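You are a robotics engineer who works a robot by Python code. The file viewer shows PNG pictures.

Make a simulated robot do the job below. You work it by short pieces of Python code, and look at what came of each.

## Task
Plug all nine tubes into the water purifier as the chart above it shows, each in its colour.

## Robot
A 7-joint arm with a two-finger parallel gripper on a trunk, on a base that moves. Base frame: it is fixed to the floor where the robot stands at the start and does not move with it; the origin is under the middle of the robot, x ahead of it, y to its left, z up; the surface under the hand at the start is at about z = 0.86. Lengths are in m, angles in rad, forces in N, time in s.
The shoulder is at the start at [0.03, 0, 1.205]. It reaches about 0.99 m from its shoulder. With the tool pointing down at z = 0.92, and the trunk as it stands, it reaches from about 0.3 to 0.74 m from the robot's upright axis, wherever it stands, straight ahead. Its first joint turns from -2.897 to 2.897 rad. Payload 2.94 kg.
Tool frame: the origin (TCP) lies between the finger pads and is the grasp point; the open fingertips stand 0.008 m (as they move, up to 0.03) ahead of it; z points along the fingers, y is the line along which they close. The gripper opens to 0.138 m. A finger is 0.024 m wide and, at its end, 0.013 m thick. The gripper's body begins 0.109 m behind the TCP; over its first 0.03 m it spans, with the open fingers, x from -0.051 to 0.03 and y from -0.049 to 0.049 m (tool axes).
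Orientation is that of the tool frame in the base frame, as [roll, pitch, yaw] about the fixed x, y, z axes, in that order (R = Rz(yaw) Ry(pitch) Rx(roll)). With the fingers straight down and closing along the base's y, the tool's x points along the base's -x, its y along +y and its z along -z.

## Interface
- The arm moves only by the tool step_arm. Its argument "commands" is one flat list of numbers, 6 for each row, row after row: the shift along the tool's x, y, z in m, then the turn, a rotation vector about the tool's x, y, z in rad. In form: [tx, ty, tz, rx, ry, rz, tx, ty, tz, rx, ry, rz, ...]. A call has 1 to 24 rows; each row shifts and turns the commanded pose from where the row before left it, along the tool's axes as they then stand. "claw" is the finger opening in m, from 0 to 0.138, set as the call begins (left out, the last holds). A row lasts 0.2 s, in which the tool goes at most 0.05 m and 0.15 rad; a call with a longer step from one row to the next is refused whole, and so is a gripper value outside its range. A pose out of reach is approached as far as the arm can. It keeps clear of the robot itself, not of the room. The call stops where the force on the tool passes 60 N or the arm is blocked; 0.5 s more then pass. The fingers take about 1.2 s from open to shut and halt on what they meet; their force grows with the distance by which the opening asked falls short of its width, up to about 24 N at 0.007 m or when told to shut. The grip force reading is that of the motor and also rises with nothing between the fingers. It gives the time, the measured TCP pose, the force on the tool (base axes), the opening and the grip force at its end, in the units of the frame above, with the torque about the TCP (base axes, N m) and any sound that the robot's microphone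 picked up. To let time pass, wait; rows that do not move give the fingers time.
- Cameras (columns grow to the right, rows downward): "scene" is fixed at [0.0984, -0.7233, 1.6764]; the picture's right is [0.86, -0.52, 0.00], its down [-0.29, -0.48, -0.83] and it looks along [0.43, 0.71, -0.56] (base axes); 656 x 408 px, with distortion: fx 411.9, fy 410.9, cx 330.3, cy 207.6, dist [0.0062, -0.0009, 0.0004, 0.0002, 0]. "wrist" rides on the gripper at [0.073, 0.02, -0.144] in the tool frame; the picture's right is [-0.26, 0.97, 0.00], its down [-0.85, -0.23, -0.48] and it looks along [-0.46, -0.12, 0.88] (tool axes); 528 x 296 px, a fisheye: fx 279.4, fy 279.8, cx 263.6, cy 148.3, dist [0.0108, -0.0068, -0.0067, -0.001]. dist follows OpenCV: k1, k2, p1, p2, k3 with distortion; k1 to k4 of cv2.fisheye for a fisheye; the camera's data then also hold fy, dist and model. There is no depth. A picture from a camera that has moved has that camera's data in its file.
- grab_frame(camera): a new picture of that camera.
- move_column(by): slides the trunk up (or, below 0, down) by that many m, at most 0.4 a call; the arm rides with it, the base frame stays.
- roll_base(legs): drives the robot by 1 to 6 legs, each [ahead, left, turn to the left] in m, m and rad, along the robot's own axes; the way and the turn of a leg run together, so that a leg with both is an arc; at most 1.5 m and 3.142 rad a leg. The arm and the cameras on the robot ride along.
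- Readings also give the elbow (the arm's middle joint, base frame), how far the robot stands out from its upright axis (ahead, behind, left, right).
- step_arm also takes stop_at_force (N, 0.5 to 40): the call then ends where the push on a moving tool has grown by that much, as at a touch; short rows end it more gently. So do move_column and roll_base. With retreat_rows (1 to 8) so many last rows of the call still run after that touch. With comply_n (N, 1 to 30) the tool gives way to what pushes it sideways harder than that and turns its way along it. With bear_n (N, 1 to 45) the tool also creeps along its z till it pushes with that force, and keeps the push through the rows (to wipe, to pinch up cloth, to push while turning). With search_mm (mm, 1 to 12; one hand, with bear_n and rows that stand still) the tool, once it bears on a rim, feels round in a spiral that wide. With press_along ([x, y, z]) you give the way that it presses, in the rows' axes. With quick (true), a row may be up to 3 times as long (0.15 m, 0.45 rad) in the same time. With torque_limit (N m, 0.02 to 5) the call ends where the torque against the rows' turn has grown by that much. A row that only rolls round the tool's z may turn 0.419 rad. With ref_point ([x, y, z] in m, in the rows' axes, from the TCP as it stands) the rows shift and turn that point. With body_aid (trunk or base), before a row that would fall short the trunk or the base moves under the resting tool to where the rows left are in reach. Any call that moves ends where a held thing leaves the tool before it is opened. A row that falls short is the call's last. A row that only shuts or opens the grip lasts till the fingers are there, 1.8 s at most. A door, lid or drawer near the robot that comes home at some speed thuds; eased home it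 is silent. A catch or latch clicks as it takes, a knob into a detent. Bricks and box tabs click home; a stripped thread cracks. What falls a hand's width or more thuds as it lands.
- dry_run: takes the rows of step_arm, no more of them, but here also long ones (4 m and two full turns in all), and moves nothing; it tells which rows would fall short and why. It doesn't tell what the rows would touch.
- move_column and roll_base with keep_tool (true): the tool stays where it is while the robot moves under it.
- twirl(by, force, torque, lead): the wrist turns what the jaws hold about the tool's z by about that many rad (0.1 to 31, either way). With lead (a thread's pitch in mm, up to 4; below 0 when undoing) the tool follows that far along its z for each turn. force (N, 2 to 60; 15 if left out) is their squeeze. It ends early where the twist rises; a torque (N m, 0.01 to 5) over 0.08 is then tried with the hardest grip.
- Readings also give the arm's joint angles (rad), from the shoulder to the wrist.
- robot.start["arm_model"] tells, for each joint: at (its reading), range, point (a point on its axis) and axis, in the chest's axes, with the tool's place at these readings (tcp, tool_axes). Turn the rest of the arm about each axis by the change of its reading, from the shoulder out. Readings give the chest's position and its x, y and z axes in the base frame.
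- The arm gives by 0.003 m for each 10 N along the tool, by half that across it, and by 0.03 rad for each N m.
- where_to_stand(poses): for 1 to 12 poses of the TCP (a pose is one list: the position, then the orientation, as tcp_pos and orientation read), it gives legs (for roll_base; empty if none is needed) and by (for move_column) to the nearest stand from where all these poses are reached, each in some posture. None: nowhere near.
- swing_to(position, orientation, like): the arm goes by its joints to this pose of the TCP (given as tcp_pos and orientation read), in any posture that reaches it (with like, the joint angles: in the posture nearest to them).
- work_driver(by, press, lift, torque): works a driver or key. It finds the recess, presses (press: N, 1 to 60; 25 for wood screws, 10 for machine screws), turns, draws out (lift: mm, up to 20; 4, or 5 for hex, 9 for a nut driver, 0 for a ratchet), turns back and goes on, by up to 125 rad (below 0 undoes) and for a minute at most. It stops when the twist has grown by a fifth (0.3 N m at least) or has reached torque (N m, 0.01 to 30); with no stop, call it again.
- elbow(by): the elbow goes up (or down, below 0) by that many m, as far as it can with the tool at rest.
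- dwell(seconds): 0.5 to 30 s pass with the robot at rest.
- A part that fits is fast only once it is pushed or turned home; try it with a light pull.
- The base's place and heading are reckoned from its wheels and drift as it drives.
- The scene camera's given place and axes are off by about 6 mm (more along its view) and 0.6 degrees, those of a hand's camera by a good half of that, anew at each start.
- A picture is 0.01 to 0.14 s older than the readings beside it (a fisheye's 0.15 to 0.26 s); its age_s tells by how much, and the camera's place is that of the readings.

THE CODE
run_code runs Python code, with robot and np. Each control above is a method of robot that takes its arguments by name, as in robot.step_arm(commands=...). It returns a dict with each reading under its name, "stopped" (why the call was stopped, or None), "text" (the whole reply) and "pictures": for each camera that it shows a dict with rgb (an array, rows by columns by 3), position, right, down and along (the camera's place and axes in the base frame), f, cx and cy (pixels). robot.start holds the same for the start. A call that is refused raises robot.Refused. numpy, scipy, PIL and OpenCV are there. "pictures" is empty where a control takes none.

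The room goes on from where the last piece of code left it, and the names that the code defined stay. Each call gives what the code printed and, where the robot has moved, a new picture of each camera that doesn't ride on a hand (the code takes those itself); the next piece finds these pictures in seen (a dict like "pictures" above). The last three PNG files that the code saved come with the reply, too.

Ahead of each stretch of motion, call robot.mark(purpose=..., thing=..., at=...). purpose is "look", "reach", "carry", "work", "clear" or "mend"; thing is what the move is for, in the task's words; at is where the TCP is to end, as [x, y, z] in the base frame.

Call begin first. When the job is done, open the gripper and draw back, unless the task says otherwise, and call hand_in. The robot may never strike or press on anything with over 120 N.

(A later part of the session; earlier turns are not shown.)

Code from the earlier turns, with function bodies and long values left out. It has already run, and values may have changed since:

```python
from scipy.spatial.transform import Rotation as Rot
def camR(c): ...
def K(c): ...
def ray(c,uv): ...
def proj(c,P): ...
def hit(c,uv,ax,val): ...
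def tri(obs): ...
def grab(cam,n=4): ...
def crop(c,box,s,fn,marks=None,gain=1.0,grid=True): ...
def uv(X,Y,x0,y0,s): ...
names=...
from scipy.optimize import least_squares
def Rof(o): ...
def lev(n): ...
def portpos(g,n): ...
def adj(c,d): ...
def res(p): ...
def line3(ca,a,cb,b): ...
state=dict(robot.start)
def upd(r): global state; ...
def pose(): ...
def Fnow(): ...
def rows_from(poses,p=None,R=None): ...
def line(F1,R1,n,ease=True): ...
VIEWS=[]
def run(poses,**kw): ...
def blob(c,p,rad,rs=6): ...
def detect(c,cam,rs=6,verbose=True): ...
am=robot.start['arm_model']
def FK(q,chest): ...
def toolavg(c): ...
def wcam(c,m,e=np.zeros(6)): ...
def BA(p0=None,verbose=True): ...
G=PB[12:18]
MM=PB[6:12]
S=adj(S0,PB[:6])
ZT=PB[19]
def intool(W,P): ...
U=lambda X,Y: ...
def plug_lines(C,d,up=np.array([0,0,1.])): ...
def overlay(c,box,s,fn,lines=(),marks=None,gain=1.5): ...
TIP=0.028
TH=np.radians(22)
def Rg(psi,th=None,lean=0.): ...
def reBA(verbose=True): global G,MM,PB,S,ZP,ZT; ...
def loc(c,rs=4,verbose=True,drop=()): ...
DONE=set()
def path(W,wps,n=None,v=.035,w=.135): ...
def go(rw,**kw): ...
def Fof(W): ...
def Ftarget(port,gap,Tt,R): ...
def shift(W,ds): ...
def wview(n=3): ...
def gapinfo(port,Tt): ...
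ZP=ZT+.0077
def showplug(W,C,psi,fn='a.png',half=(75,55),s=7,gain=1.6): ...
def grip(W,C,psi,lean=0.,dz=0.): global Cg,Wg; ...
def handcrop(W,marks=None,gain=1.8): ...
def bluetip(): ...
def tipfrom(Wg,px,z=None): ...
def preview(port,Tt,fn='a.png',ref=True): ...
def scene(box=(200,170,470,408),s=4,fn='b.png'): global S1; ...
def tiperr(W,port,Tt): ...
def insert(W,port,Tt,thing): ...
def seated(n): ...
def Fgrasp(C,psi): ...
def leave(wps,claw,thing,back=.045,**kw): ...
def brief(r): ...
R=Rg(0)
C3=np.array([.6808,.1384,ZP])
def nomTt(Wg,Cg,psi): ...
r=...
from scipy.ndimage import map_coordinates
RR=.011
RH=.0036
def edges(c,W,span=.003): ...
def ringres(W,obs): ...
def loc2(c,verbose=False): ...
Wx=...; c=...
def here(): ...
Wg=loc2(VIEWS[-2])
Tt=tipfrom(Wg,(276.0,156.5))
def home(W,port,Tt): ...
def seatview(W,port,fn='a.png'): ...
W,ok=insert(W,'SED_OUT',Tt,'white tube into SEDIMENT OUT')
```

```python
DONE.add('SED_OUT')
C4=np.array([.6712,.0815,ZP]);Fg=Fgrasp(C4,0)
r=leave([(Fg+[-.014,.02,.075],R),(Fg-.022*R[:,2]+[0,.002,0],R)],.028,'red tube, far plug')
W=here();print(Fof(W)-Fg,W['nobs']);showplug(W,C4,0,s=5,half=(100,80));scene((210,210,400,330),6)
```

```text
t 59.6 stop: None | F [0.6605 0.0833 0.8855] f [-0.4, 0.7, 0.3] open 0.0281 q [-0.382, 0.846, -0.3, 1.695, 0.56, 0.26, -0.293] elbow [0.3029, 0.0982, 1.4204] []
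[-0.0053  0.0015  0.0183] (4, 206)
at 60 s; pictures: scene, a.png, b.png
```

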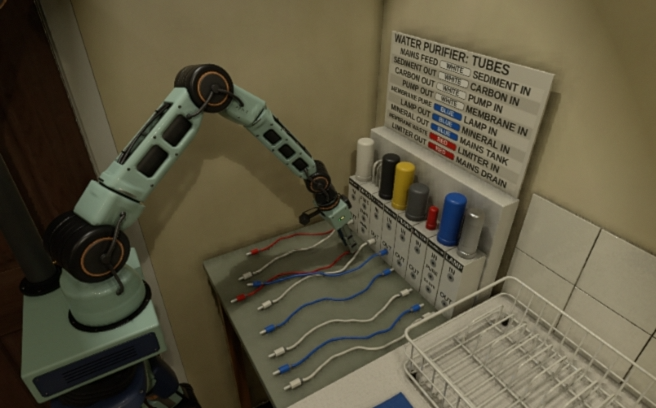

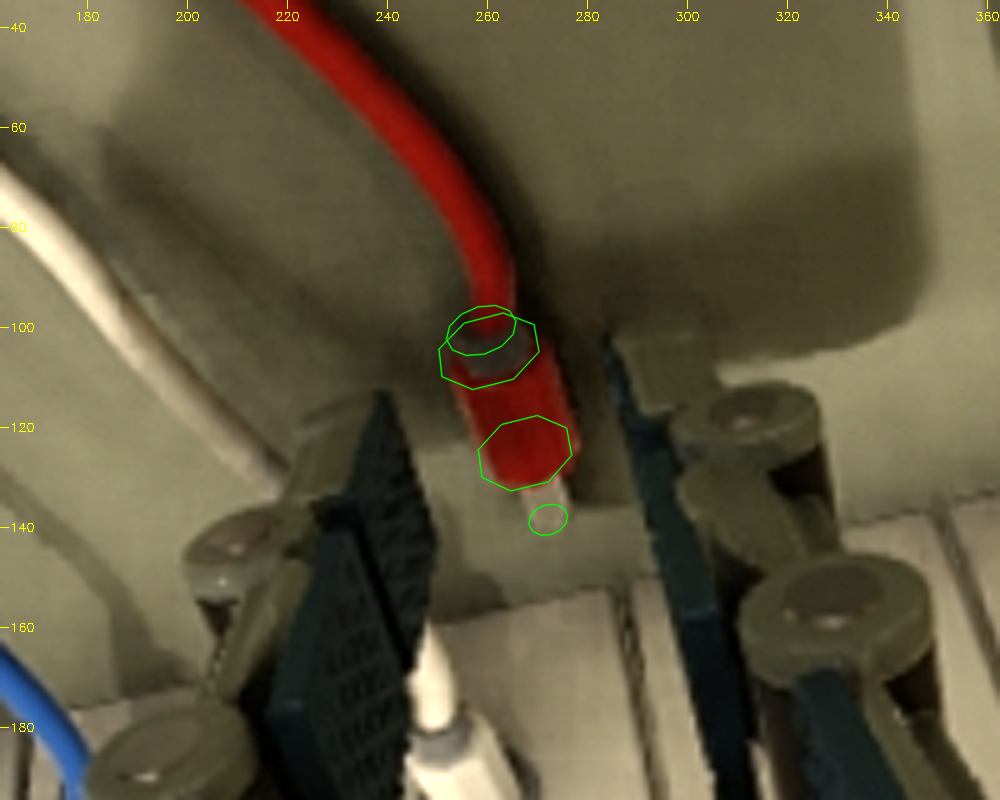

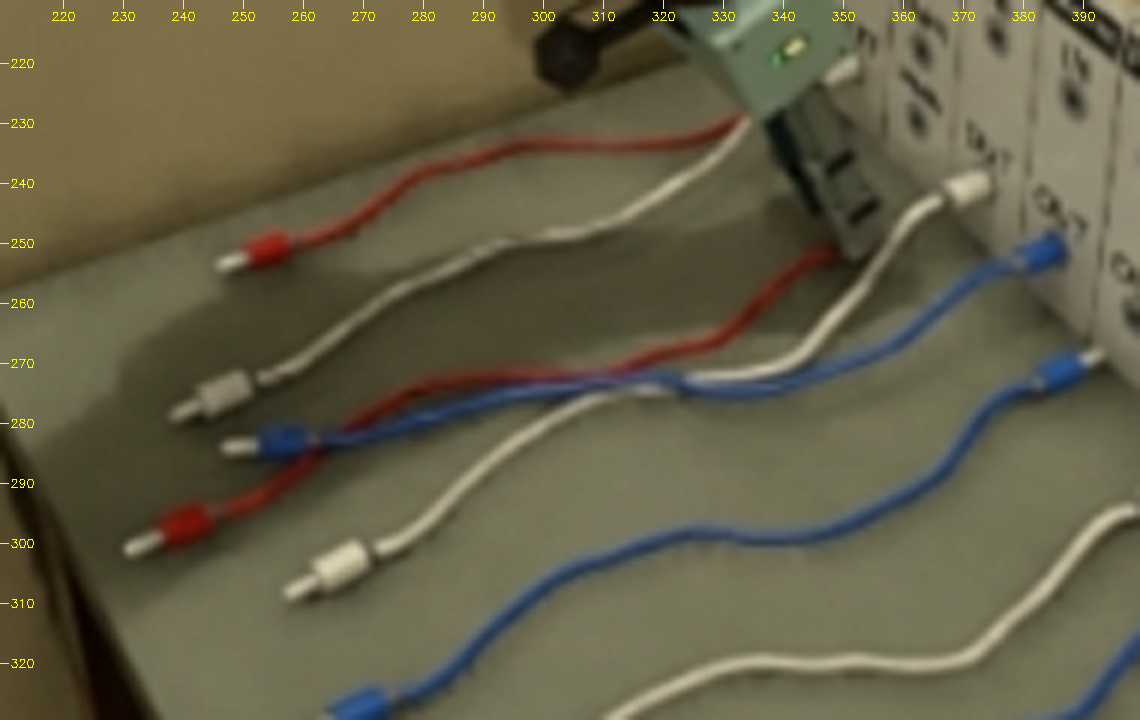

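```python
C4=np.array([.6706,.0822,ZP])
ok=grip(W,C4,0)
if ok:
    Tt=nomTt(Wg,Cg,0);Ft=Ftarget('DRAIN',.007,Tt,R)
    robot.mark(purpose='carry',thing='red tube to MAINS DRAIN',at=(Ft-TIP*R[:,2]).tolist())
    r=go(path(Wg,[(Fof(Wg)+[.002,.018,.022],R),(Ft,R)],v=.015))
    W=preview('DRAIN',Tt);print(Tt,W['nobs'])
```

```text
t 60.8 stop: None | F [0.6674 0.0818 0.8698] f [-0.7, -0.2, 0.8] open 0.0281 q [-0.37, 0.897, -0.295, 1.646, 0.56, 0.274, -0.288] elbow [0.3156, 0.0982, 1.4021] []
gripped 0.0146 [-0.3, -0.2, 1.1] F-Fg [ 0.0007 -0.0003  0.0016] 5
t 63.3 stop: None | F [0.6926 0.1188 0.9007] f [-0.6, -0.1, 0.1] open 0.0146 q [-0.489, 0.923, -0.417, 1.51, 0.564, 0.431, -0.187] elbow [0.3061, 0.1328, 1.3991] []
tip-port [-0.0066  0.0002 -0.    ] 6 ports; tool dev [ 0.0041  0.003  -0.0024]
[-0.0289  0.      0.0367] (6, 441)
at 63 s; pictures: scene, a.png
```

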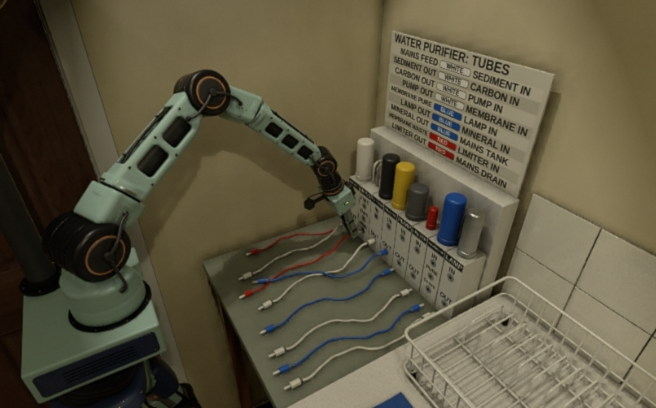

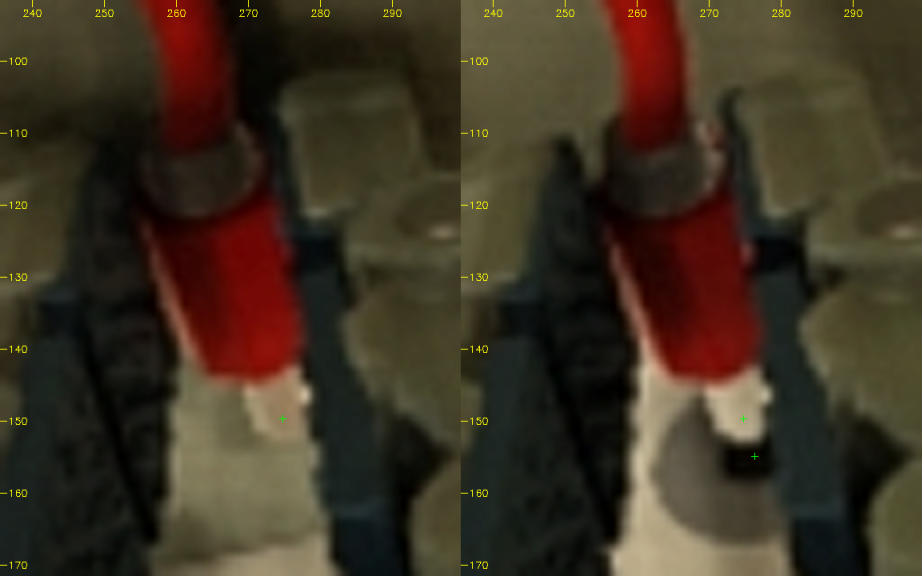

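```python
def nomTt(Wg,Cg,psi):
    d=np.array([np.cos(psi),np.sin(psi),0]);T=intool(Wg,Cg+d*.0278);T[1]=0;return T
Tt=tipfrom(Wg,(275.2,152.8))
W,ok=insert(W,'DRAIN',Tt,'red tube into MAINS DRAIN');seatview(W,'DRAIN');scene((220,230,340,320),9)
```

```text
Tt [-0.0301 -0.0002  0.0372]
entered [ 0.002   0.0002 -0.0014] [-5.8, -0.2, -1.1] None []
at 65 s; pictures: scene, a.png, b.png
```

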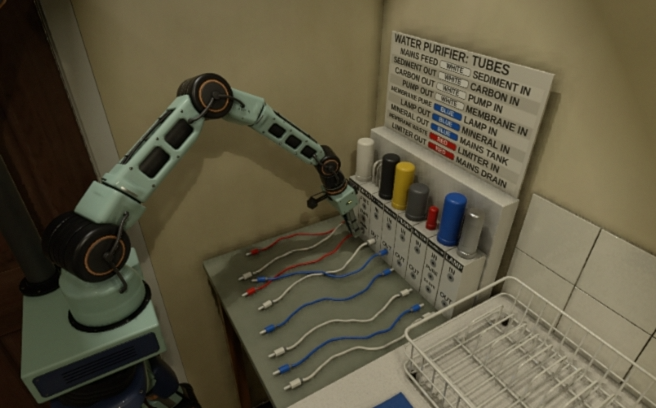

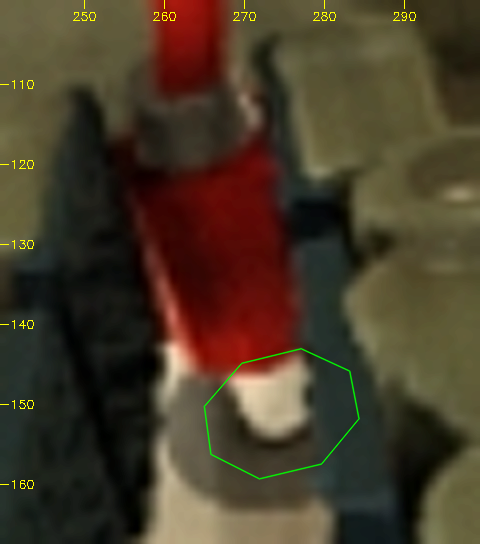

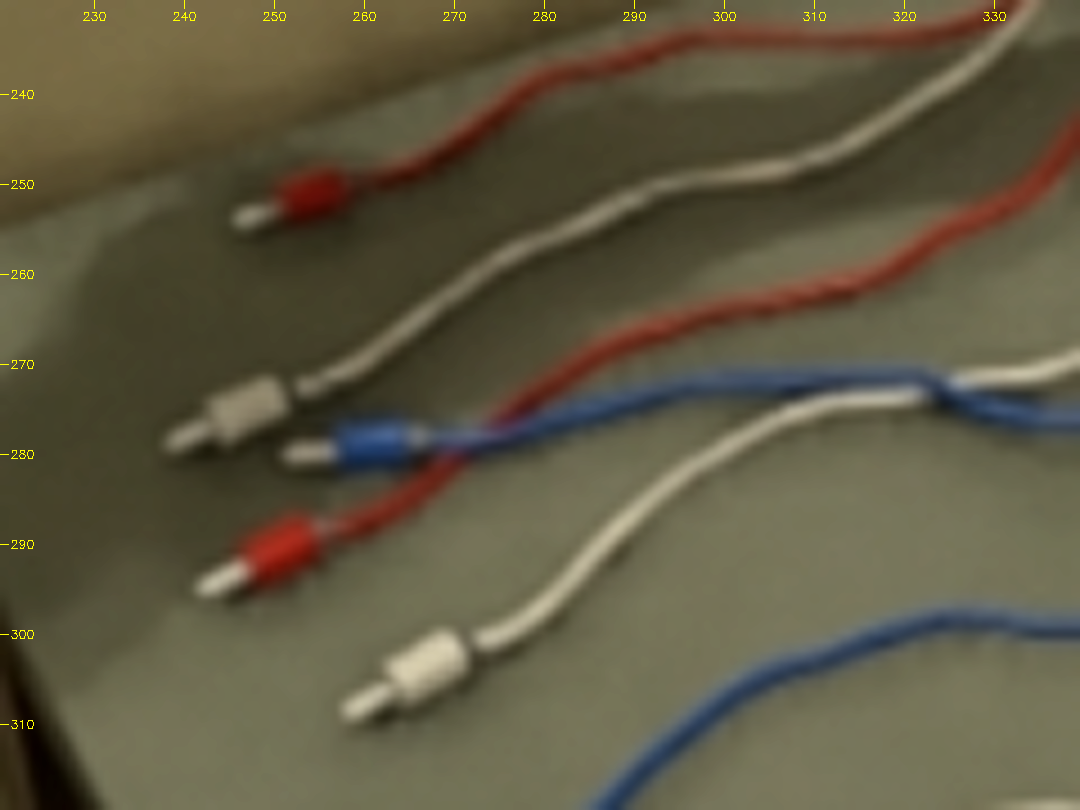

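```python
ZB=.0002
def home(W,port,Tt):
    e=tiperr(W,port,Tt);f0=state['contact_force'][0];L=.0165-e[0]+.0120+f0/1750;n=int(np.ceil(L/.004))
    r=upd(robot.step_arm(commands=shift(W,[(L/n,-.6*e[1],-.7*e[2])]+[(L/n,0,0)]*(n-1)).ravel().tolist(),stop_at_force=max(8,25+f0)))
    W=here();e=tiperr(W,port,Tt);h=[l for l in r['text'].split('\n') if 'heard' in l];print('pushed',e,'F',Fof(W),r['contact_force'],r['stopped'],h)
    return W,(e[0]>.015 and len(h)>0)
W,ok=home(W,'DRAIN',Tt);seatview(W,'DRAIN');scene((220,230,340,320),9)
```

```text
pushed [ 0.0165 -0.0001  0.001 ] F [0.7148 0.1189 0.9016] [-22.3, -0.9, 6.7] None ['heard: snap']
at 66 s; pictures: scene, a.png, b.png
```

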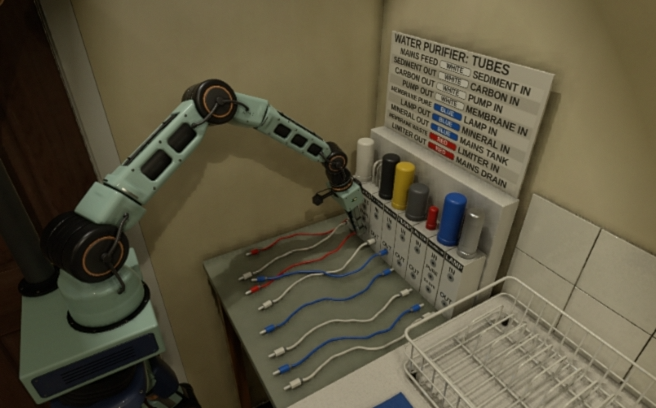

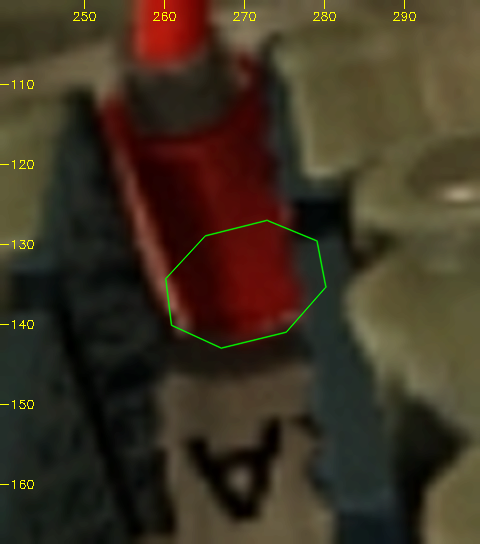

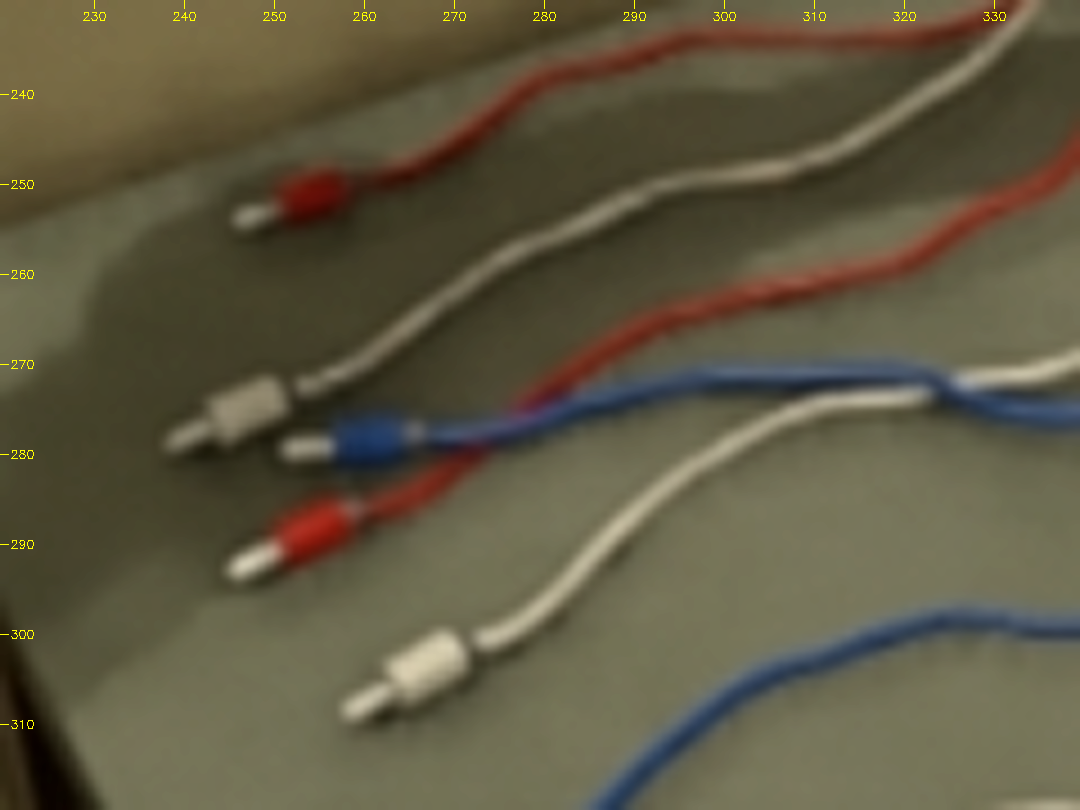

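```python
DONE.add('DRAIN')
def nearplug(body,tip,cam=None,z=None):
    cam=cam or S;z=z or ZP
    a,b=hit(cam,[body,tip],2,z);psi=np.arctan2(b[1]-a[1],b[0]-a[0]);print(a,b,np.degrees(psi),np.linalg.norm(b-a));return a,psi
Cn,psi=nearplug((260.6,278.2),(250.8,279.2));nearplug((246.8,275),(237.8,278.7));nearplug((254.2,288.6),(244.7,293));nearplug((267,303.5),(257.5,308.7))
print(hit(S,[(253,272.5),(258,270.5),(261,286),(266,283.5),(271,280.5)],2,ZT+.003))
def dry(rw,p=None):
    k=int(np.ceil(len(rw)/24))
    if k>1:
        out=[]
        for i in range(0,len(rw),k):
            T=np.eye(4)
            for x in rw[i:i+k]:
                M=np.eye(4);M[:3,:3]=Rot.from_rotvec(x[3:]).as_matrix();M[:3,3]=x[:3];T=T@M
            out.append(np.r_[T[:3,3],Rot.from_matrix(T[:3,:3]).as_rotvec()])
        rw=np.array(out)
    print(len(rw),robot.dry_run(commands=rw.ravel().tolist())['text'])
Rn=Rg(psi);Fg=Fgrasp(Cn,psi);F=Fof(W)
wps=[((.62,.11,1.0),Rg(psi*.2)),((.48,.10,1.0),Rg(psi*.65)),(Fg-.06*Rn[:,2],Rn),(Fg-.028*Rn[:,2],Rn)]
rw=path(W,[(F-.045*R[:,2],R)]+wps,w=.145);print(len(rw));dry(rw)
```

```text
[0.379  0.1088 0.8717] [0.354  0.119  0.8717] 157.90631868301213 0.02705120535145728
[0.3507 0.1407 0.8717] [0.3235 0.1393 0.8717] -177.11612847454958 0.027160522334604868
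[0.3481 0.0799 0.8717] [0.3199 0.0775 0.8717] -175.05056021731585 0.02828267780719121
[0.356  0.0123 0.8717] [0.3278 0.0082 0.8717] -171.7962243000241 0.02850665597422875
[[0.3712 0.1465 0.867 ]
 [0.3867 0.147  0.867 ]
 [0.3694 0.0844 0.867 ]
 [0.3852 0.0864 0.867 ]
 [0.402  0.0903 0.867 ]]
23
23 every row is in reach
at 66 s; pictures: scene
```

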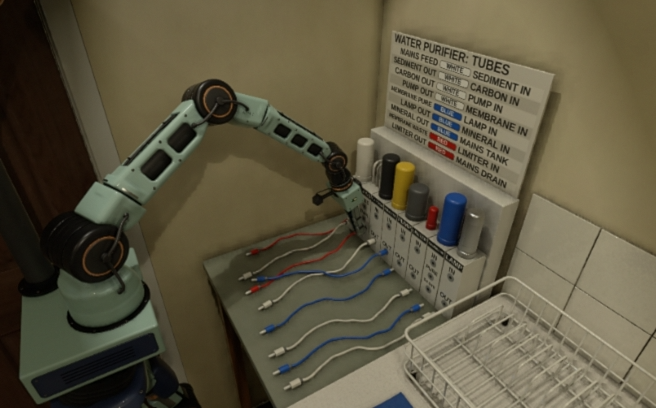

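```python
def unplug_hand(claw,thing,to=None):
    W=here();R=W['Rt'];F=Fof(W)
    relief=shift(W,[(min(0,state['contact_force'][0]/1750),0,0)])
    wp=[(F-.04*R[:,2],R)]+([to] if to is not None else [])
    robot.mark(purpose='clear',thing=thing,at=(np.array(wp[-1][0])-TIP*wp[-1][1][:,2]).tolist())
    return go(np.vstack([relief,np.zeros(6),path(W,wp)]),claw=claw)
r=unplug_hand(.026,'red tube',((.66,.115,.985),Rg(.15)))
robot.mark(purpose='reach',thing='blue tube, loose plug',at=(Fg-TIP*Rn[:,2]).tolist())
r=go(path(None,[((.50,.10,1.0),Rg(psi*.6)),(Fg-.06*Rn[:,2],Rn),(Fg-.028*Rn[:,2],Rn)],w=.145))
W=here();print(Fof(W)-Fg,W['nobs']);showplug(W,Cn,psi,s=6,half=(90,70));
```

```text
t 68.2 stop: None | F [0.6574 0.1156 0.9815] f [0.0, 0.5, 0.2] open 0.026 q [-0.463, 0.667, -0.368, 1.703, 0.487, 0.428, -0.351] elbow [0.2579, 0.1025, 1.4675] []
t 72.8 stop: None | F [0.3939 0.1041 0.8936] f [0.6, -0.2, 0.2] open 0.026 q [0.136, 0.745, 0.337, 1.887, -0.044, 0.873, -2.567] elbow [0.2966, -0.0261, 1.4497] []
[ 0.0115 -0.0041  0.0265] (0, 0)
at 73 s; pictures: scene, a.png
```

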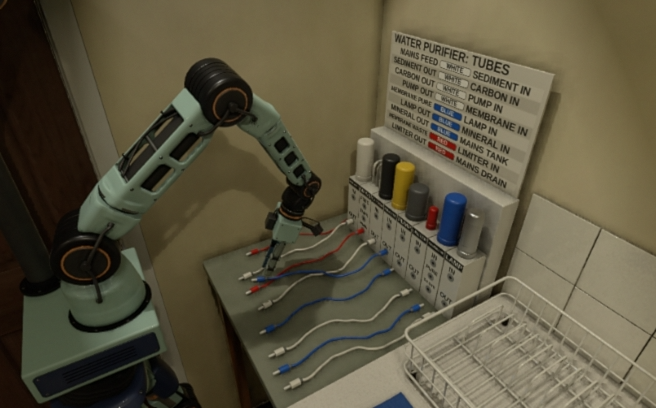

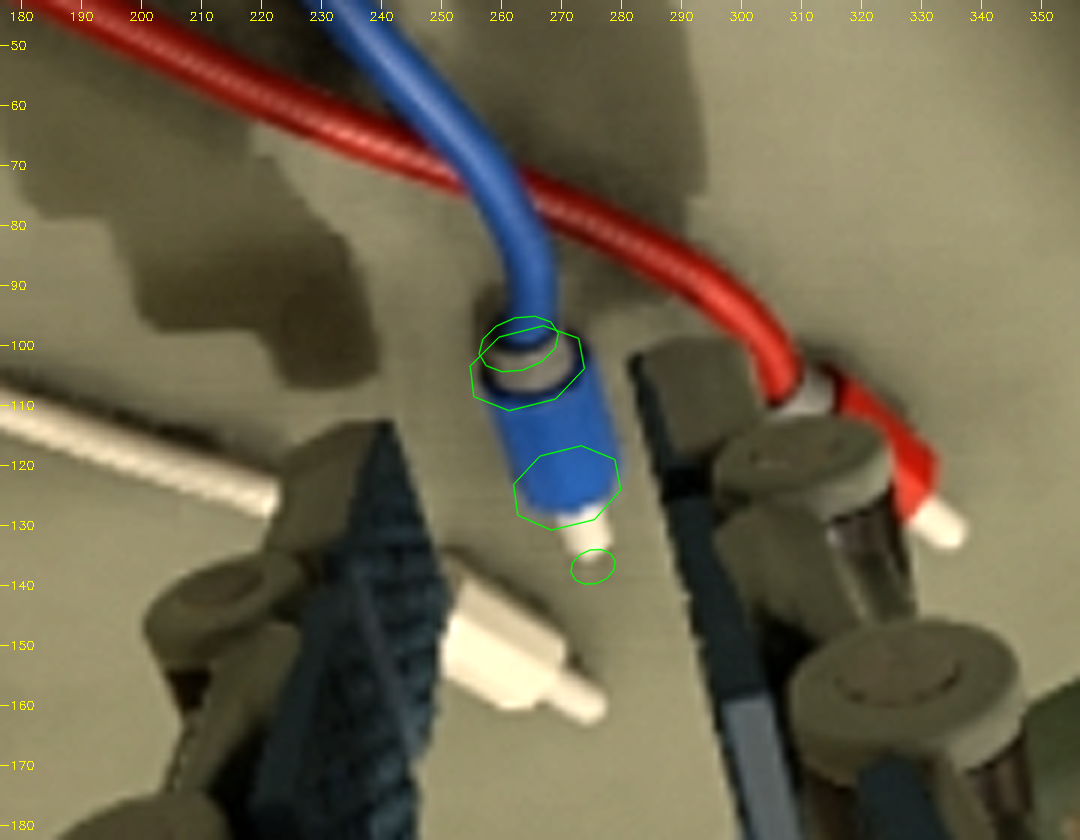

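```python
print('ref',hit(Wg,[(263.5,122.7),(270.3,144.6)],2,ZP+.0065),hit(Wg,[(275.2,152.8)],2,ZP+.002))
def axes(psi,p):
    d=np.array([np.cos(psi)*np.cos(p),np.sin(psi)*np.cos(p),np.sin(p)]);l=np.array([-np.sin(psi),np.cos(psi),0]);return d,l,np.cross(d,l)
SA,SB,ST=-.0112,.0108,.0278
def feats(C,psi,p):
    d,l,u=axes(psi,p);return np.array([C+SA*d+.0065*u,C+SB*d+.0065*u,C+ST*d+.002*u])
def fitplug(W,A,B,T,psi0,z0=None,sp=.1):
    z0=ZP if z0 is None else z0
    C0=hit(W,[(np.array(A)+B)/2],2,z0+.0065)[0]
    def Cof(x): return np.array([x[0],x[1],z0+abs(np.sin(x[3]))*.011])
    f=lambda x:np.r_[((proj(W,feats(Cof(x),x[2],x[3]))-np.array([A,B,T]))/.4).ravel(),x[3]/sp]
    o=least_squares(f,[C0[0],C0[1],psi0,-.01],x_scale=[1e-3,1e-3,.03,.03]);x=o.x
    print('plug',Cof(x),'psi',np.degrees(x[2]).round(1),'pitch',np.degrees(x[3]).round(1),'res',(o.fun*.4).round(1));return Cof(x),x[2],x[3]
fitplug(Wg,(263.5,122.7),(270.3,144.6),(275.2,152.8),0)
crop(W,(240,85,300,145),12,'a.png',gain=1.5);
```

```text
ref [[0.6607 0.0818 0.8782]
 [0.683  0.081  0.8782]] [[0.6987 0.0816 0.8737]]
plug [0.6716 0.0815 0.8719] psi -0.5 pitch -1.0 res [-0.2  0.2  0.5 -0.6 -0.3  0.3 -0.1]
at 73 s; pictures: a.png
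```

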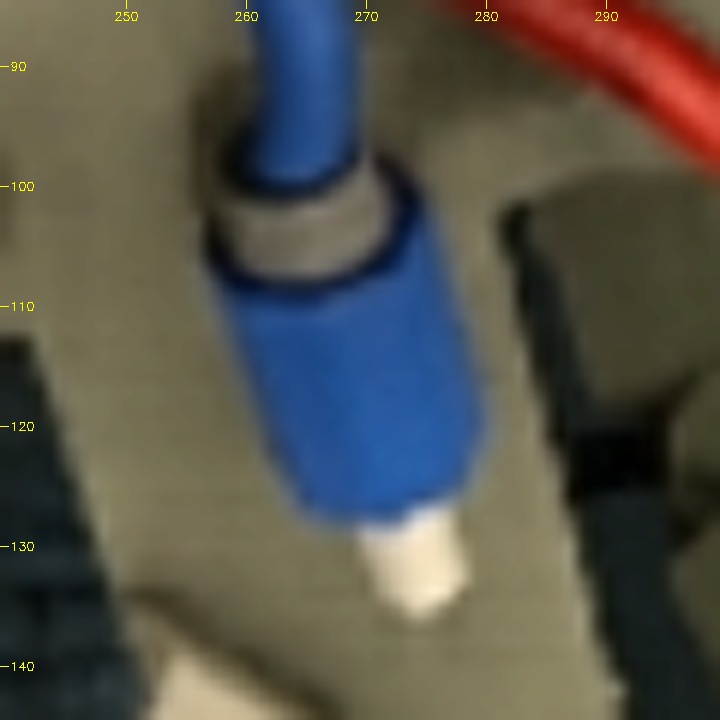

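```python
SA,SB,ST=-.0110,.0112,.0272
Cn,psn,pn=fitplug(W,(265.3,109.3),(271.0,128.0),(274.8,135.8),psi)
def rel(P,C,psi):
    d,l,u=axes(psi,0);return (np.array(P)-C)@np.stack([d,l,u],1)
print(rel(hit(W,[(275,80),(290,88),(300,96),(306,106),(180,111),(220,125),(250,143)],2,ZT+.004),Cn,psn))
```

```text
plug [0.381  0.1079 0.8725] psi 157.2 pitch -4.3 res [-0.2 -0.1  0.4  0.1 -0.2 -0.  -0.3]
[[-0.0248  0.0118 -0.0045]
 [-0.0146  0.021  -0.0045]
 [-0.0048  0.0271 -0.0045]
 [ 0.0067  0.0303 -0.0045]
 [-0.0199 -0.0638 -0.0045]
 [ 0.0048 -0.0398 -0.0045]
 [ 0.0341 -0.0228 -0.0045]]
at 73 s; pictures: none, as the robot has not moved
```

```python
def grip(W,C,psi,lean=0.,dz=0.,pitch=0.,lat=0.,via=None):
    global Wg,Cg
    d,l,u=axes(psi,0);Fg=Fgrasp(C,psi)+[0,0,dz]+lat*l;R=Rg(psi,TH+pitch,lean)
    wp=[(Fg,R)] if via is None else [(Fg+via[0]*d+via[1]*l+via[2]*u,R),(Fg,R)]
    r=upd(robot.step_arm(commands=path(W,wp,v=.009).ravel().tolist(),stop_at_force=5));print('down',r['stopped'],r['contact_force'],Fnow()-Fg)
    if r['stopped'] and Fnow()[2]-Fg[2]>.0025:
        Wg=here();return False
    r=upd(robot.step_arm(commands=[0]*6,claw=0.0))
    Wg=here();Cg=np.array(C);print('gripped',r['opening'],r['contact_force'],'F-Fg',Fof(Wg)-Fg,Wg['nobs'])
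    return .0125<r['opening']<.0175
ok=grip(W,Cn,psn,pitch=pn,lat=-.002,via=(.007,-.001,.002),dz=-.0008)
crop(Wg,(220,70,320,172),8,'a.png',gain=1.7);
```

```text
down None [0.2, -0.3, 0.7] [-0.0032 -0.0003  0.001 ]
gripped 0.0149 [-0.1, -0.2, 0.1] F-Fg [-0.0021 -0.0004  0.0009] (0, 0)
at 76 s; pictures: scene, a.png
```

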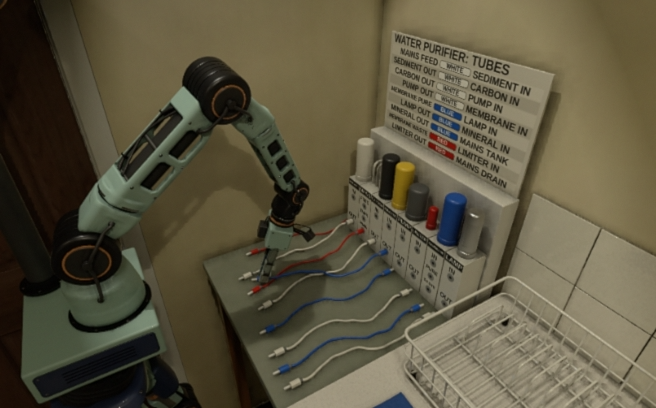

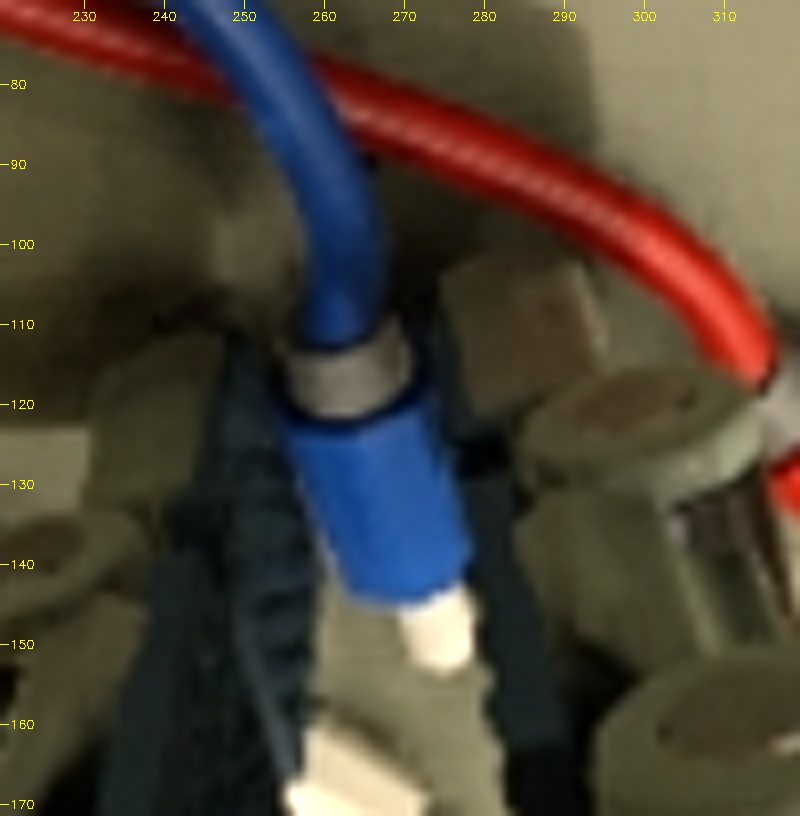

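```python
def inhand(Wg,A,B,T,psi):
    C,ps,p=fitplug(Wg,A,B,T,psi);d,l,u=axes(ps,p);Tt=intool(Wg,C+ST*d);dt=Wg['Rt'].T@d
    pit=np.arctan2(-dt[0],dt[2])-(np.pi/2-TH)
    print('Tt',Tt,'pitch in hand (up +)',np.degrees(pit).round(1));Tt[1]=0;return Tt,pit
Tt,pit=inhand(Wg,(263.8,123.5),(270.3,145.2),(275.2,153.8),psn)
D=np.radians
Ft=Ftarget('TANK',.008,Tt,R)
robot.mark(purpose='carry',thing='blue tube to MAINS TANK',at=(Ft-TIP*R[:,2]).tolist())
rw=path(Wg,[((.388,.113,.915),Rg(D(150))),((.43,.14,.975),Rg(D(116))),((.52,.15,1.0),Rg(D(70))),((.62,.128,.98),Rg(D(22))),(Ft+[-.018,0,.006],R),(Ft,R)],w=.148);print(len(rw))
r=go(rw)
W=preview('TANK',Tt);scene((220,180,420,330),5)
```

```text
plug [0.3802 0.1093 0.8726] psi 156.6 pitch -4.5 res [-0.3 -0.   0.7  0.  -0.4  0.  -0.3]
Tt [-0.0298 -0.0005  0.0352] pitch in hand (up +) -0.5
22
t 80.4 stop: None | F [0.6908 0.1213 0.943 ] f [-0.2, 0.5, -0.8] open 0.0149 q [-0.518, 0.846, -0.454, 1.52, 0.517, 0.496, -0.15] elbow [0.2908, 0.1309, 1.4223] []
tip-port [-0.0074  0.0018 -0.0002] 8 ports; tool dev [ 0.0005 -0.0023  0.0022]
at 81 s; pictures: scene, a.png, b.png
```

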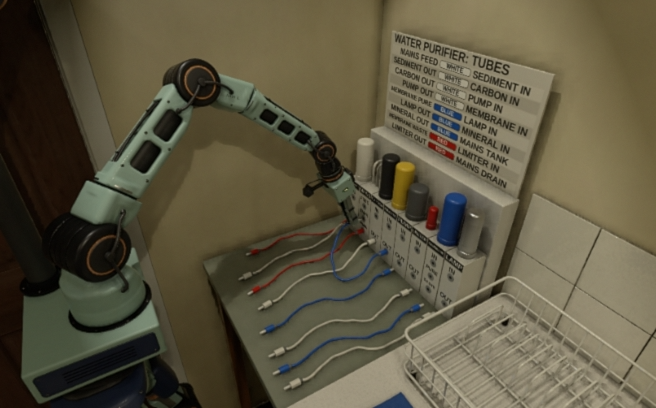

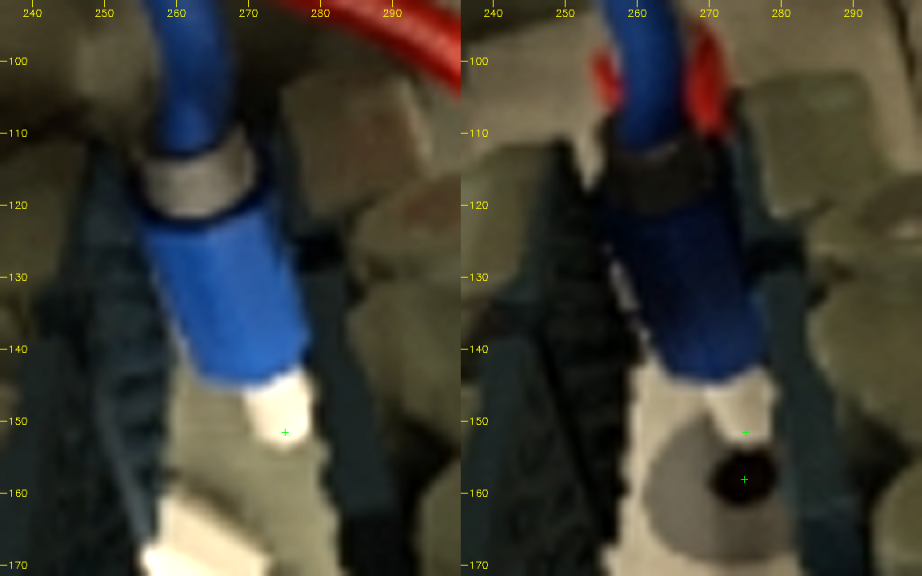

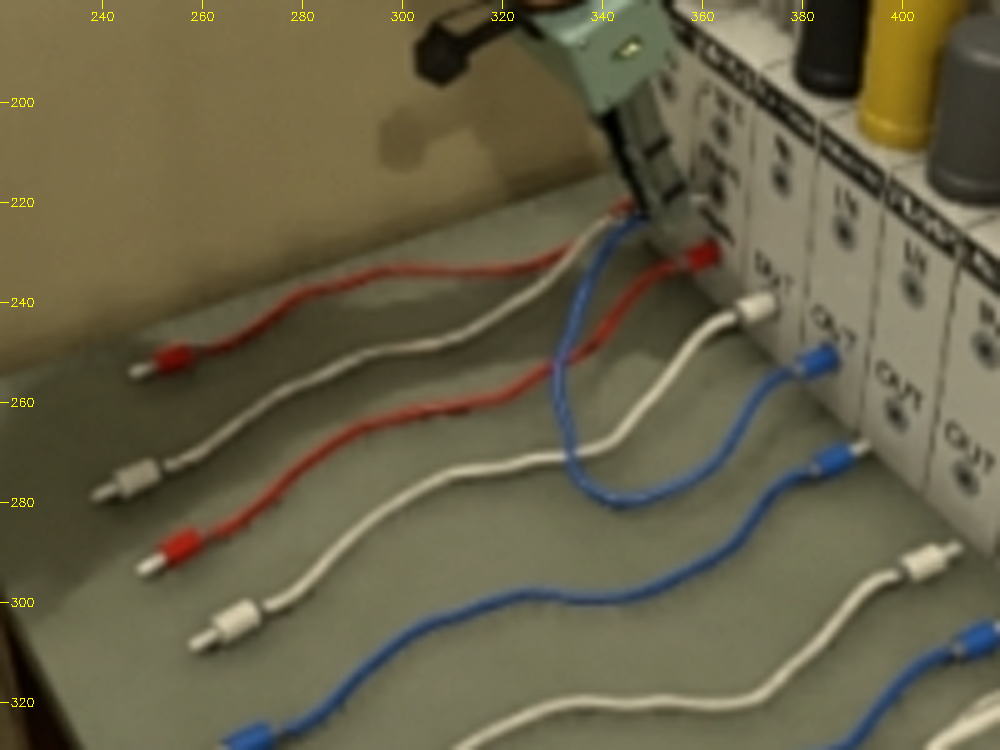

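```python
def insert(W,port,Tt,thing):
    robot.mark(purpose='work',thing=thing,at=(portpos(G,port)+[.0165,0,0]-W['Rt']@Tt).tolist())
    e=tiperr(W,port,Tt);print('start',e)
    for it in range(2):
        if np.hypot(e[1],e[2])<(.0011 if it==0 else .0014): break
        adv=max(0,min(.004,-e[0]-.003));d=np.array([adv,-e[1],-e[2]])
        upd(robot.step_arm(commands=shift(W,[d*.6,d*.4]).ravel().tolist()));W=here();e=tiperr(W,port,Tt);print('centred',e)
    L=-e[0]+.008
    r=upd(robot.step_arm(commands=shift(W,[(L/4,-.7*e[1],-.7*e[2]+.0003)]+[(L/4,0,0)]*3).ravel().tolist(),stop_at_force=11))
    W=here();e=tiperr(W,port,Tt);print('entered',e,r['contact_force'],r['stopped'],[l for l in r['text'].split('\n') if 'heard' in l])
    if e[0]<.0022: return W,False
    return home(W,port,Tt)
W,ok=insert(W,'TANK',Tt,'blue tube into MAINS TANK');seatview(W,'TANK');
```

```text
start [-0.0074  0.0018 -0.0004]
centred [-0.0034 -0.0006 -0.0002]
entered [ 0.0039 -0.0007  0.0004] [-3.6, 0.9, -0.6] None []
pushed [ 0.0154 -0.0002  0.0003] F [0.7147 0.1187 0.9441] [-21.6, 0.5, 3.3] None ['heard: snap']
at 84 s; pictures: scene, a.png
```

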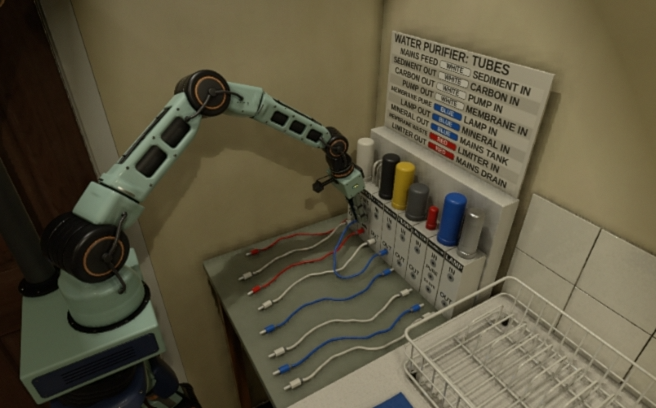

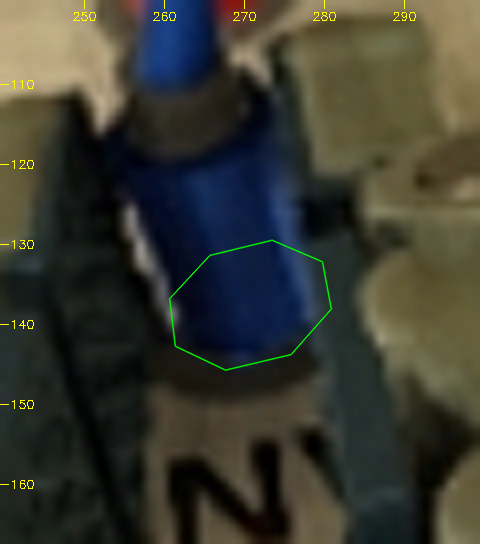

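```python
def prof(W,port):
    c=grab('wrist',10);P=portpos(G,port);hs=np.arange(.002,.0131,.0005)
    out=[]
    for h in hs:
        q=proj(W,[P+[0,y,h] for y in(-.002,-.001,0,.001,.002)]);out.append([map_coordinates(c['rgb'][...,k].astype(float),[q[:,1],q[:,0]],order=1).mean() for k in range(3)])
    out=np.array(out);ch=np.abs(out[:,2]-out[:,0]-(out[16,2]-out[16,0]));print('chroma',ch.round(0));print('grey  ',out.mean(1).round(0))
prof(W,'TANK')
r=upd(robot.step_arm(commands=shift(W,[(.002,0,0)]*2).ravel().tolist(),stop_at_force=9));W=here();print(r['contact_force'],r['stopped'],tiperr(W,'TANK',Tt),r['text'].split('\n')[-1]);prof(W,'TANK');seatview(W,'TANK');
```

```text
chroma [28. 28. 28. 28. 27. 26. 24. 21. 18. 14. 10.  7.  4.  3.  2.  1.  0.  1.  3.  4.  5.  6.  7.]
grey   [15. 15. 15. 15. 14. 14. 14. 15. 15. 15. 14. 12. 12. 12. 11. 11. 13. 16. 20. 24. 27. 29. 29.]
[-6.7, 0.8, 5.9] stopped in row 2: the force on the tool changed by as much as was asked; the commanded pose now lies on the row's line, as far along as the tool got [ 0.0182 -0.0003  0.0005] stopped in row 2: the force on the tool changed by as much as was asked; the commanded pose now lies on the row's line, as far along as the tool got
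chroma [24. 24. 23. 22. 21. 20. 19. 16. 14. 11.  8.  6.  4.  3.  2.  1.  0.  1.  2.  3.  5.  6.  6.]
grey   [14. 13. 13. 12. 11. 10. 10. 11. 11. 11. 10.  8.  7.  7.  7.  7.  9. 12. 16. 21. 24. 25. 26.]
at 86 s; pictures: scene, a.png
```

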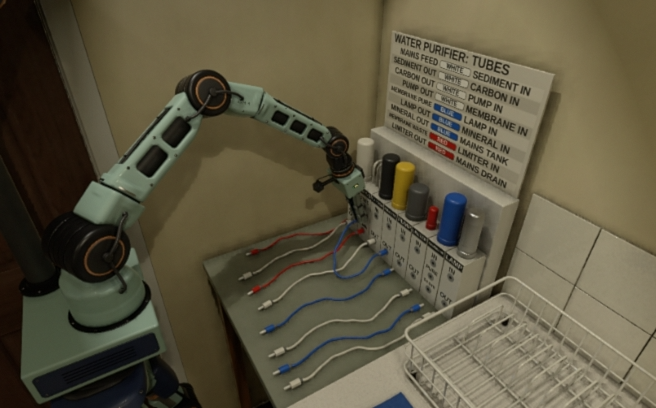

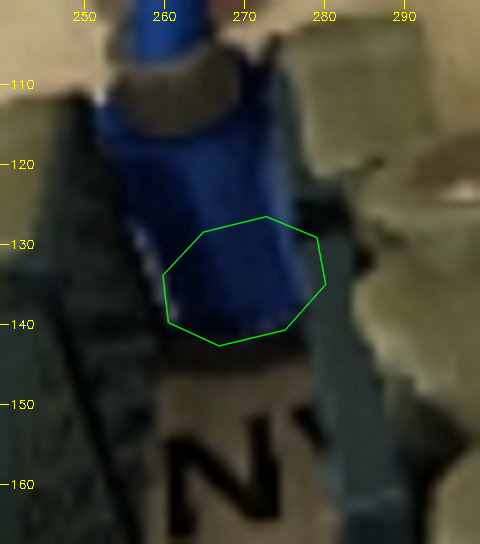

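```python
DONE.add('TANK')
RNG=np.array(am['range']);AX=[np.array(a)/np.linalg.norm(a) for a in am['axis']];PT=np.array(am['point'])
def FK2(q,chest):
    Rm=np.eye(3);t=np.zeros(3);pts=[]
    for a,p_,ax,qq in zip(am['at'],PT,AX,q):
        pts.append(Rm@p_+t+chest);Rr=Rot.from_rotvec(ax*(qq-a)).as_matrix();t=t+Rm@(p_-Rr@p_);Rm=Rm@Rr
    return Rm@am['tcp']+t+chest,Rm@np.array(am['tool_axes']).T,pts
def ikscan(F,R,q0,ys,chest=np.array([0,0,1.2044])):
    p=np.array(F)-TIP*R[:,2];q=np.array(q0,float)
    for y in ys:
        def f(q):
            a,b,pts=FK2(q,chest);return np.r_[(a-p)*10,Rot.from_matrix(b@R.T).as_rotvec(),(pts[3][1]-y)*10]
        o=least_squares(f,q);q=o.x;pts=FK2(q,chest)[2];print(round(y,2),q.round(2),'err',round(np.abs(o.fun).max(),4),'wrist',pts[5].round(3))
S1=grab('scene',4)
C3n,ps3=nearplug((246.8,275),(237.8,278.7))
for ps in(-177,-160):
    print(ps);ikscan(Fgrasp(C3n,D(ps)),Rg(D(ps)),[-.3,.7,0,1.9,0,.8,3.0],[.08,.12,.16,.20])
print('T1');ikscan((.413,.229,.868),Rg(D(170)),[-.3,.7,0,1.9,0,.8,-2.6],[0,.05,.1,.15])
```

```text
[0.3507 0.1407 0.8717] [0.3235 0.1393 0.8717] -177.11612847454958 0.027160522334604868
-177
0.08 [-0.29  0.76  0.04  1.92  0.1   0.84  3.33] err 0.0 wrist [0.467 0.147 1.145]
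0.12 [-0.48  0.77 -0.19  1.92  0.3   0.87  3.16] err 0.0 wrist [0.467 0.147 1.145]
0.16 [-0.65  0.81 -0.41  1.92  0.49  0.92  3.01] err 0.0 wrist [0.467 0.147 1.145]
0.2 [-0.81  0.87 -0.62  1.92  0.67  1.    2.86] err 0.0 wrist [0.467 0.147 1.145]
-160
0.08 [-0.28  0.77  0.15  1.9  -0.11  0.87  3.28] err 0.0 wrist [0.46  0.18  1.145]
0.12 [-0.46  0.77 -0.08  1.9   0.09  0.87  3.11] err 0.0 wrist [0.46  0.18  1.145]
0.16 [-0.65  0.79 -0.31  1.89  0.3   0.89  2.94] err 0.0 wrist [0.46  0.18  1.145]
0.2 [-0.82  0.85 -0.53  1.89  0.5   0.95  2.77] err 0.0 wrist [0.46  0.18  1.145]
T1
0 [ 0.07  1.02  0.68  1.62 -0.41  1.02 -2.25] err 0.0 wrist [0.524 0.209 1.146]
0.05 [-0.12  0.93  0.4   1.62 -0.13  0.97 -2.46] err 0.0 wrist [0.524 0.209 1.146]
0.1 [-0.33  0.89  0.1   1.62  0.15  0.97 -2.67] err 0.0 wrist [0.524 0.209 1.146]
0.15 [-0.54  0.89 -0.2   1.62  0.42  1.02 -2.87] err 0.0 wrist [0.524 0.209 1.146]
at 86 s; pictures: none, as the robot has not moved
```

```python
Cn,psi=C3n,ps3+2*np.pi
def to_near(Cn,psi,thing_old,thing,claw=.034,h=1.01,pre=.028):
    F=Fnow();sg=np.sign(psi)
    r=unplug_hand(claw,thing_old,((.655,F[1]*.9+Cn[1]*.1,max(h,F[2]+.06)),Rg(sg*.15)))
    Rn=Rg(psi);Fg=Fgrasp(Cn,psi)
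    robot.mark(purpose='reach',thing=thing,at=(Fg-TIP*Rn[:,2]).tolist())
    rw=path(None,[((.49,F[1]*.4+Cn[1]*.6,h),Rg(psi*.55)),(Fg-.065*Rn[:,2],Rg(psi-sg*.1)),(Fg-pre*Rn[:,2],Rn)],w=.148);print(len(rw))
    r=go(rw);W=here();print(Fof(W)-Fg);return W
def plugview(W,C,psi,fn='a.png',s=8,half=(55,45)):
    q=proj(W,C)[0];f=proj(W,feats(np.array(C),psi,0));print('predicted A,B,T',f.round(1).tolist())
    crop(W,(q[0]-half[0],q[1]-half[1],q[0]+half[0],q[1]+half[1]),s,fn,marks=f,gain=1.5)
W=to_near(Cn,psi,'blue tube','white tube, loose plug');plugview(W,Cn,psi)
```

```text
t 87.4 stop: None | F [0.6526 0.1196 1.0084] f [0.2, 1.2, 0.2] open 0.034 q [-0.503, 0.634, -0.414, 1.667, 0.442, 0.529, -0.291] elbow [0.2464, 0.1038, 1.4764] []
23
t 92.4 stop: None | F [0.3653 0.1445 0.8929] f [0.3, -0.1, 1.2] open 0.034 q [-0.031, 0.759, 0.363, 1.878, -0.166, 0.929, -2.717] elbow [0.2988, 0.023, 1.4445] []
[0.0113 0.0025 0.0257]
predicted A,B,T [[266.7, 108.6], [273.4, 128.8], [276.9, 137.4]]
at 92 s; pictures: scene, a.png
```

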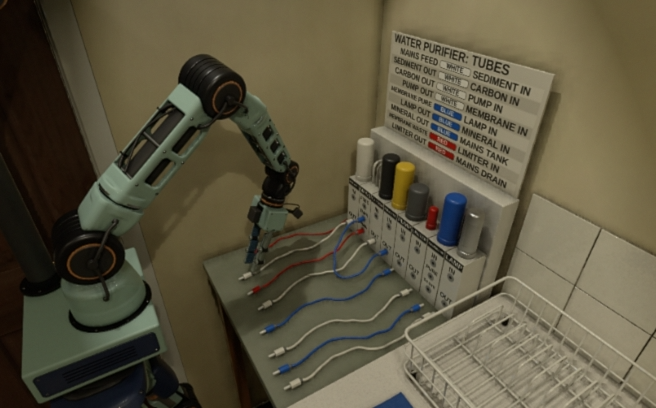

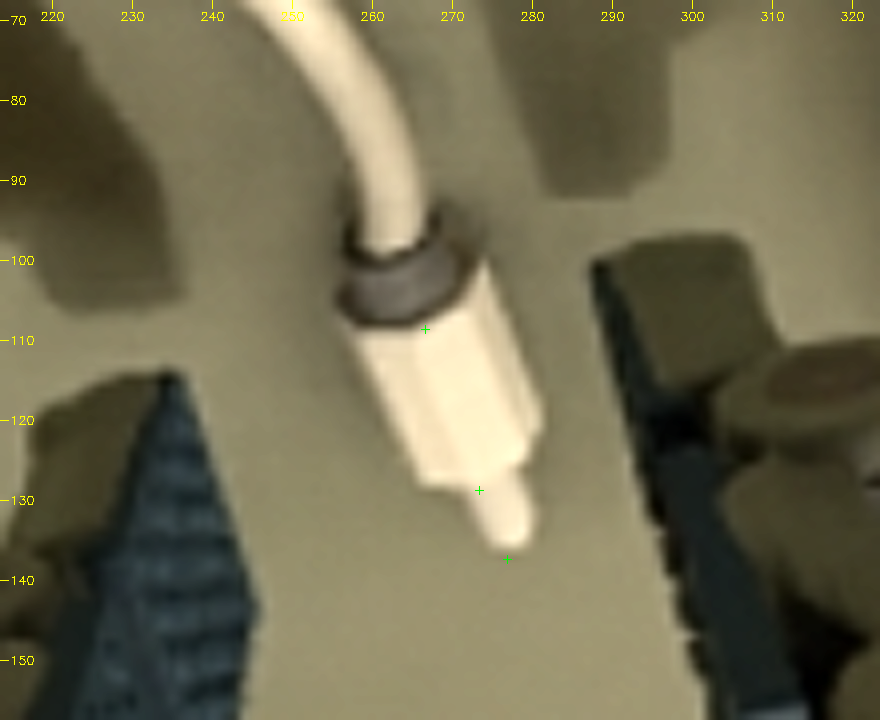

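```python
def nomTt(Wg,Cg,psi,p=0):
    T=intool(Wg,Cg+axes(psi,p)[0]*.0276);T[1]=0;return T
def home(W,port,Tt):
    e=tiperr(W,port,Tt);f0=state['contact_force'][0];L=.0165-e[0]+.0108+f0/1750;n=int(np.ceil(L/.004))
    r=upd(robot.step_arm(commands=shift(W,[(L/n,-.6*e[1],-.5*e[2])]+[(L/n,0,0)]*(n-1)).ravel().tolist(),stop_at_force=max(8,25+f0)))
    W=here();e=tiperr(W,port,Tt);h=[l for l in r['text'].split('\n') if 'heard' in l];print('pushed',e,'F',Fof(W),r['contact_force'],r['stopped'],h)
    return W,(e[0]>.015 and len(h)>0)
Cn,psn,pn=fitplug(W,(265.3,108.0),(273.3,127.8),(277.8,136.2),psi)
ok=grip(W,Cn,psn,pitch=pn,dz=-.0005)
if ok:
    Tt=nomTt(Wg,Cg,psn,pn);Ft=Ftarget('CARB_IN',.008,Tt,R)
    robot.mark(purpose='carry',thing='white tube to CARBON IN',at=(Ft-TIP*R[:,2]).tolist())
    rw=path(Wg,[((.362,.146,.92),Rg(psn-.12)),((.41,.16,1.02),Rg(D(132))),((.50,.15,1.07),Rg(D(84))),((.60,.10,1.045),Rg(D(34))),(Ft+[-.022,.002,.008],Rg(.02)),(Ft,R)],w=.148);print(len(rw))
    r=go(rw);W=preview('CARB_IN',Tt);scene((220,160,420,330),4)
```

```text
plug [0.3517 0.141  0.8718] psi 185.5 pitch -0.3 res [-0.   0.   0.1 -0.  -0.   0.  -0. ]
down None [-0.1, -0.4, 0.7] [-0.0003  0.0003  0.0008]
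gripped 0.0148 [0.1, 0.5, -0.2] F-Fg [-0.0001 -0.0003  0.0004] (0, 0)
25
t 100.9 stop: None | F [0.69   0.0618 0.988 ] f [-1.1, 0.3, -1.0] open 0.0148 q [-0.367, 0.733, -0.374, 1.548, 0.398, 0.543, -0.18] elbow [0.2808, 0.0814, 1.4518] []
tip-port [-0.0073  0.0029 -0.0012] 10 ports; tool dev [-0.0004  0.0016  0.0035]
at 105 s; pictures: scene, a.png, b.png
```

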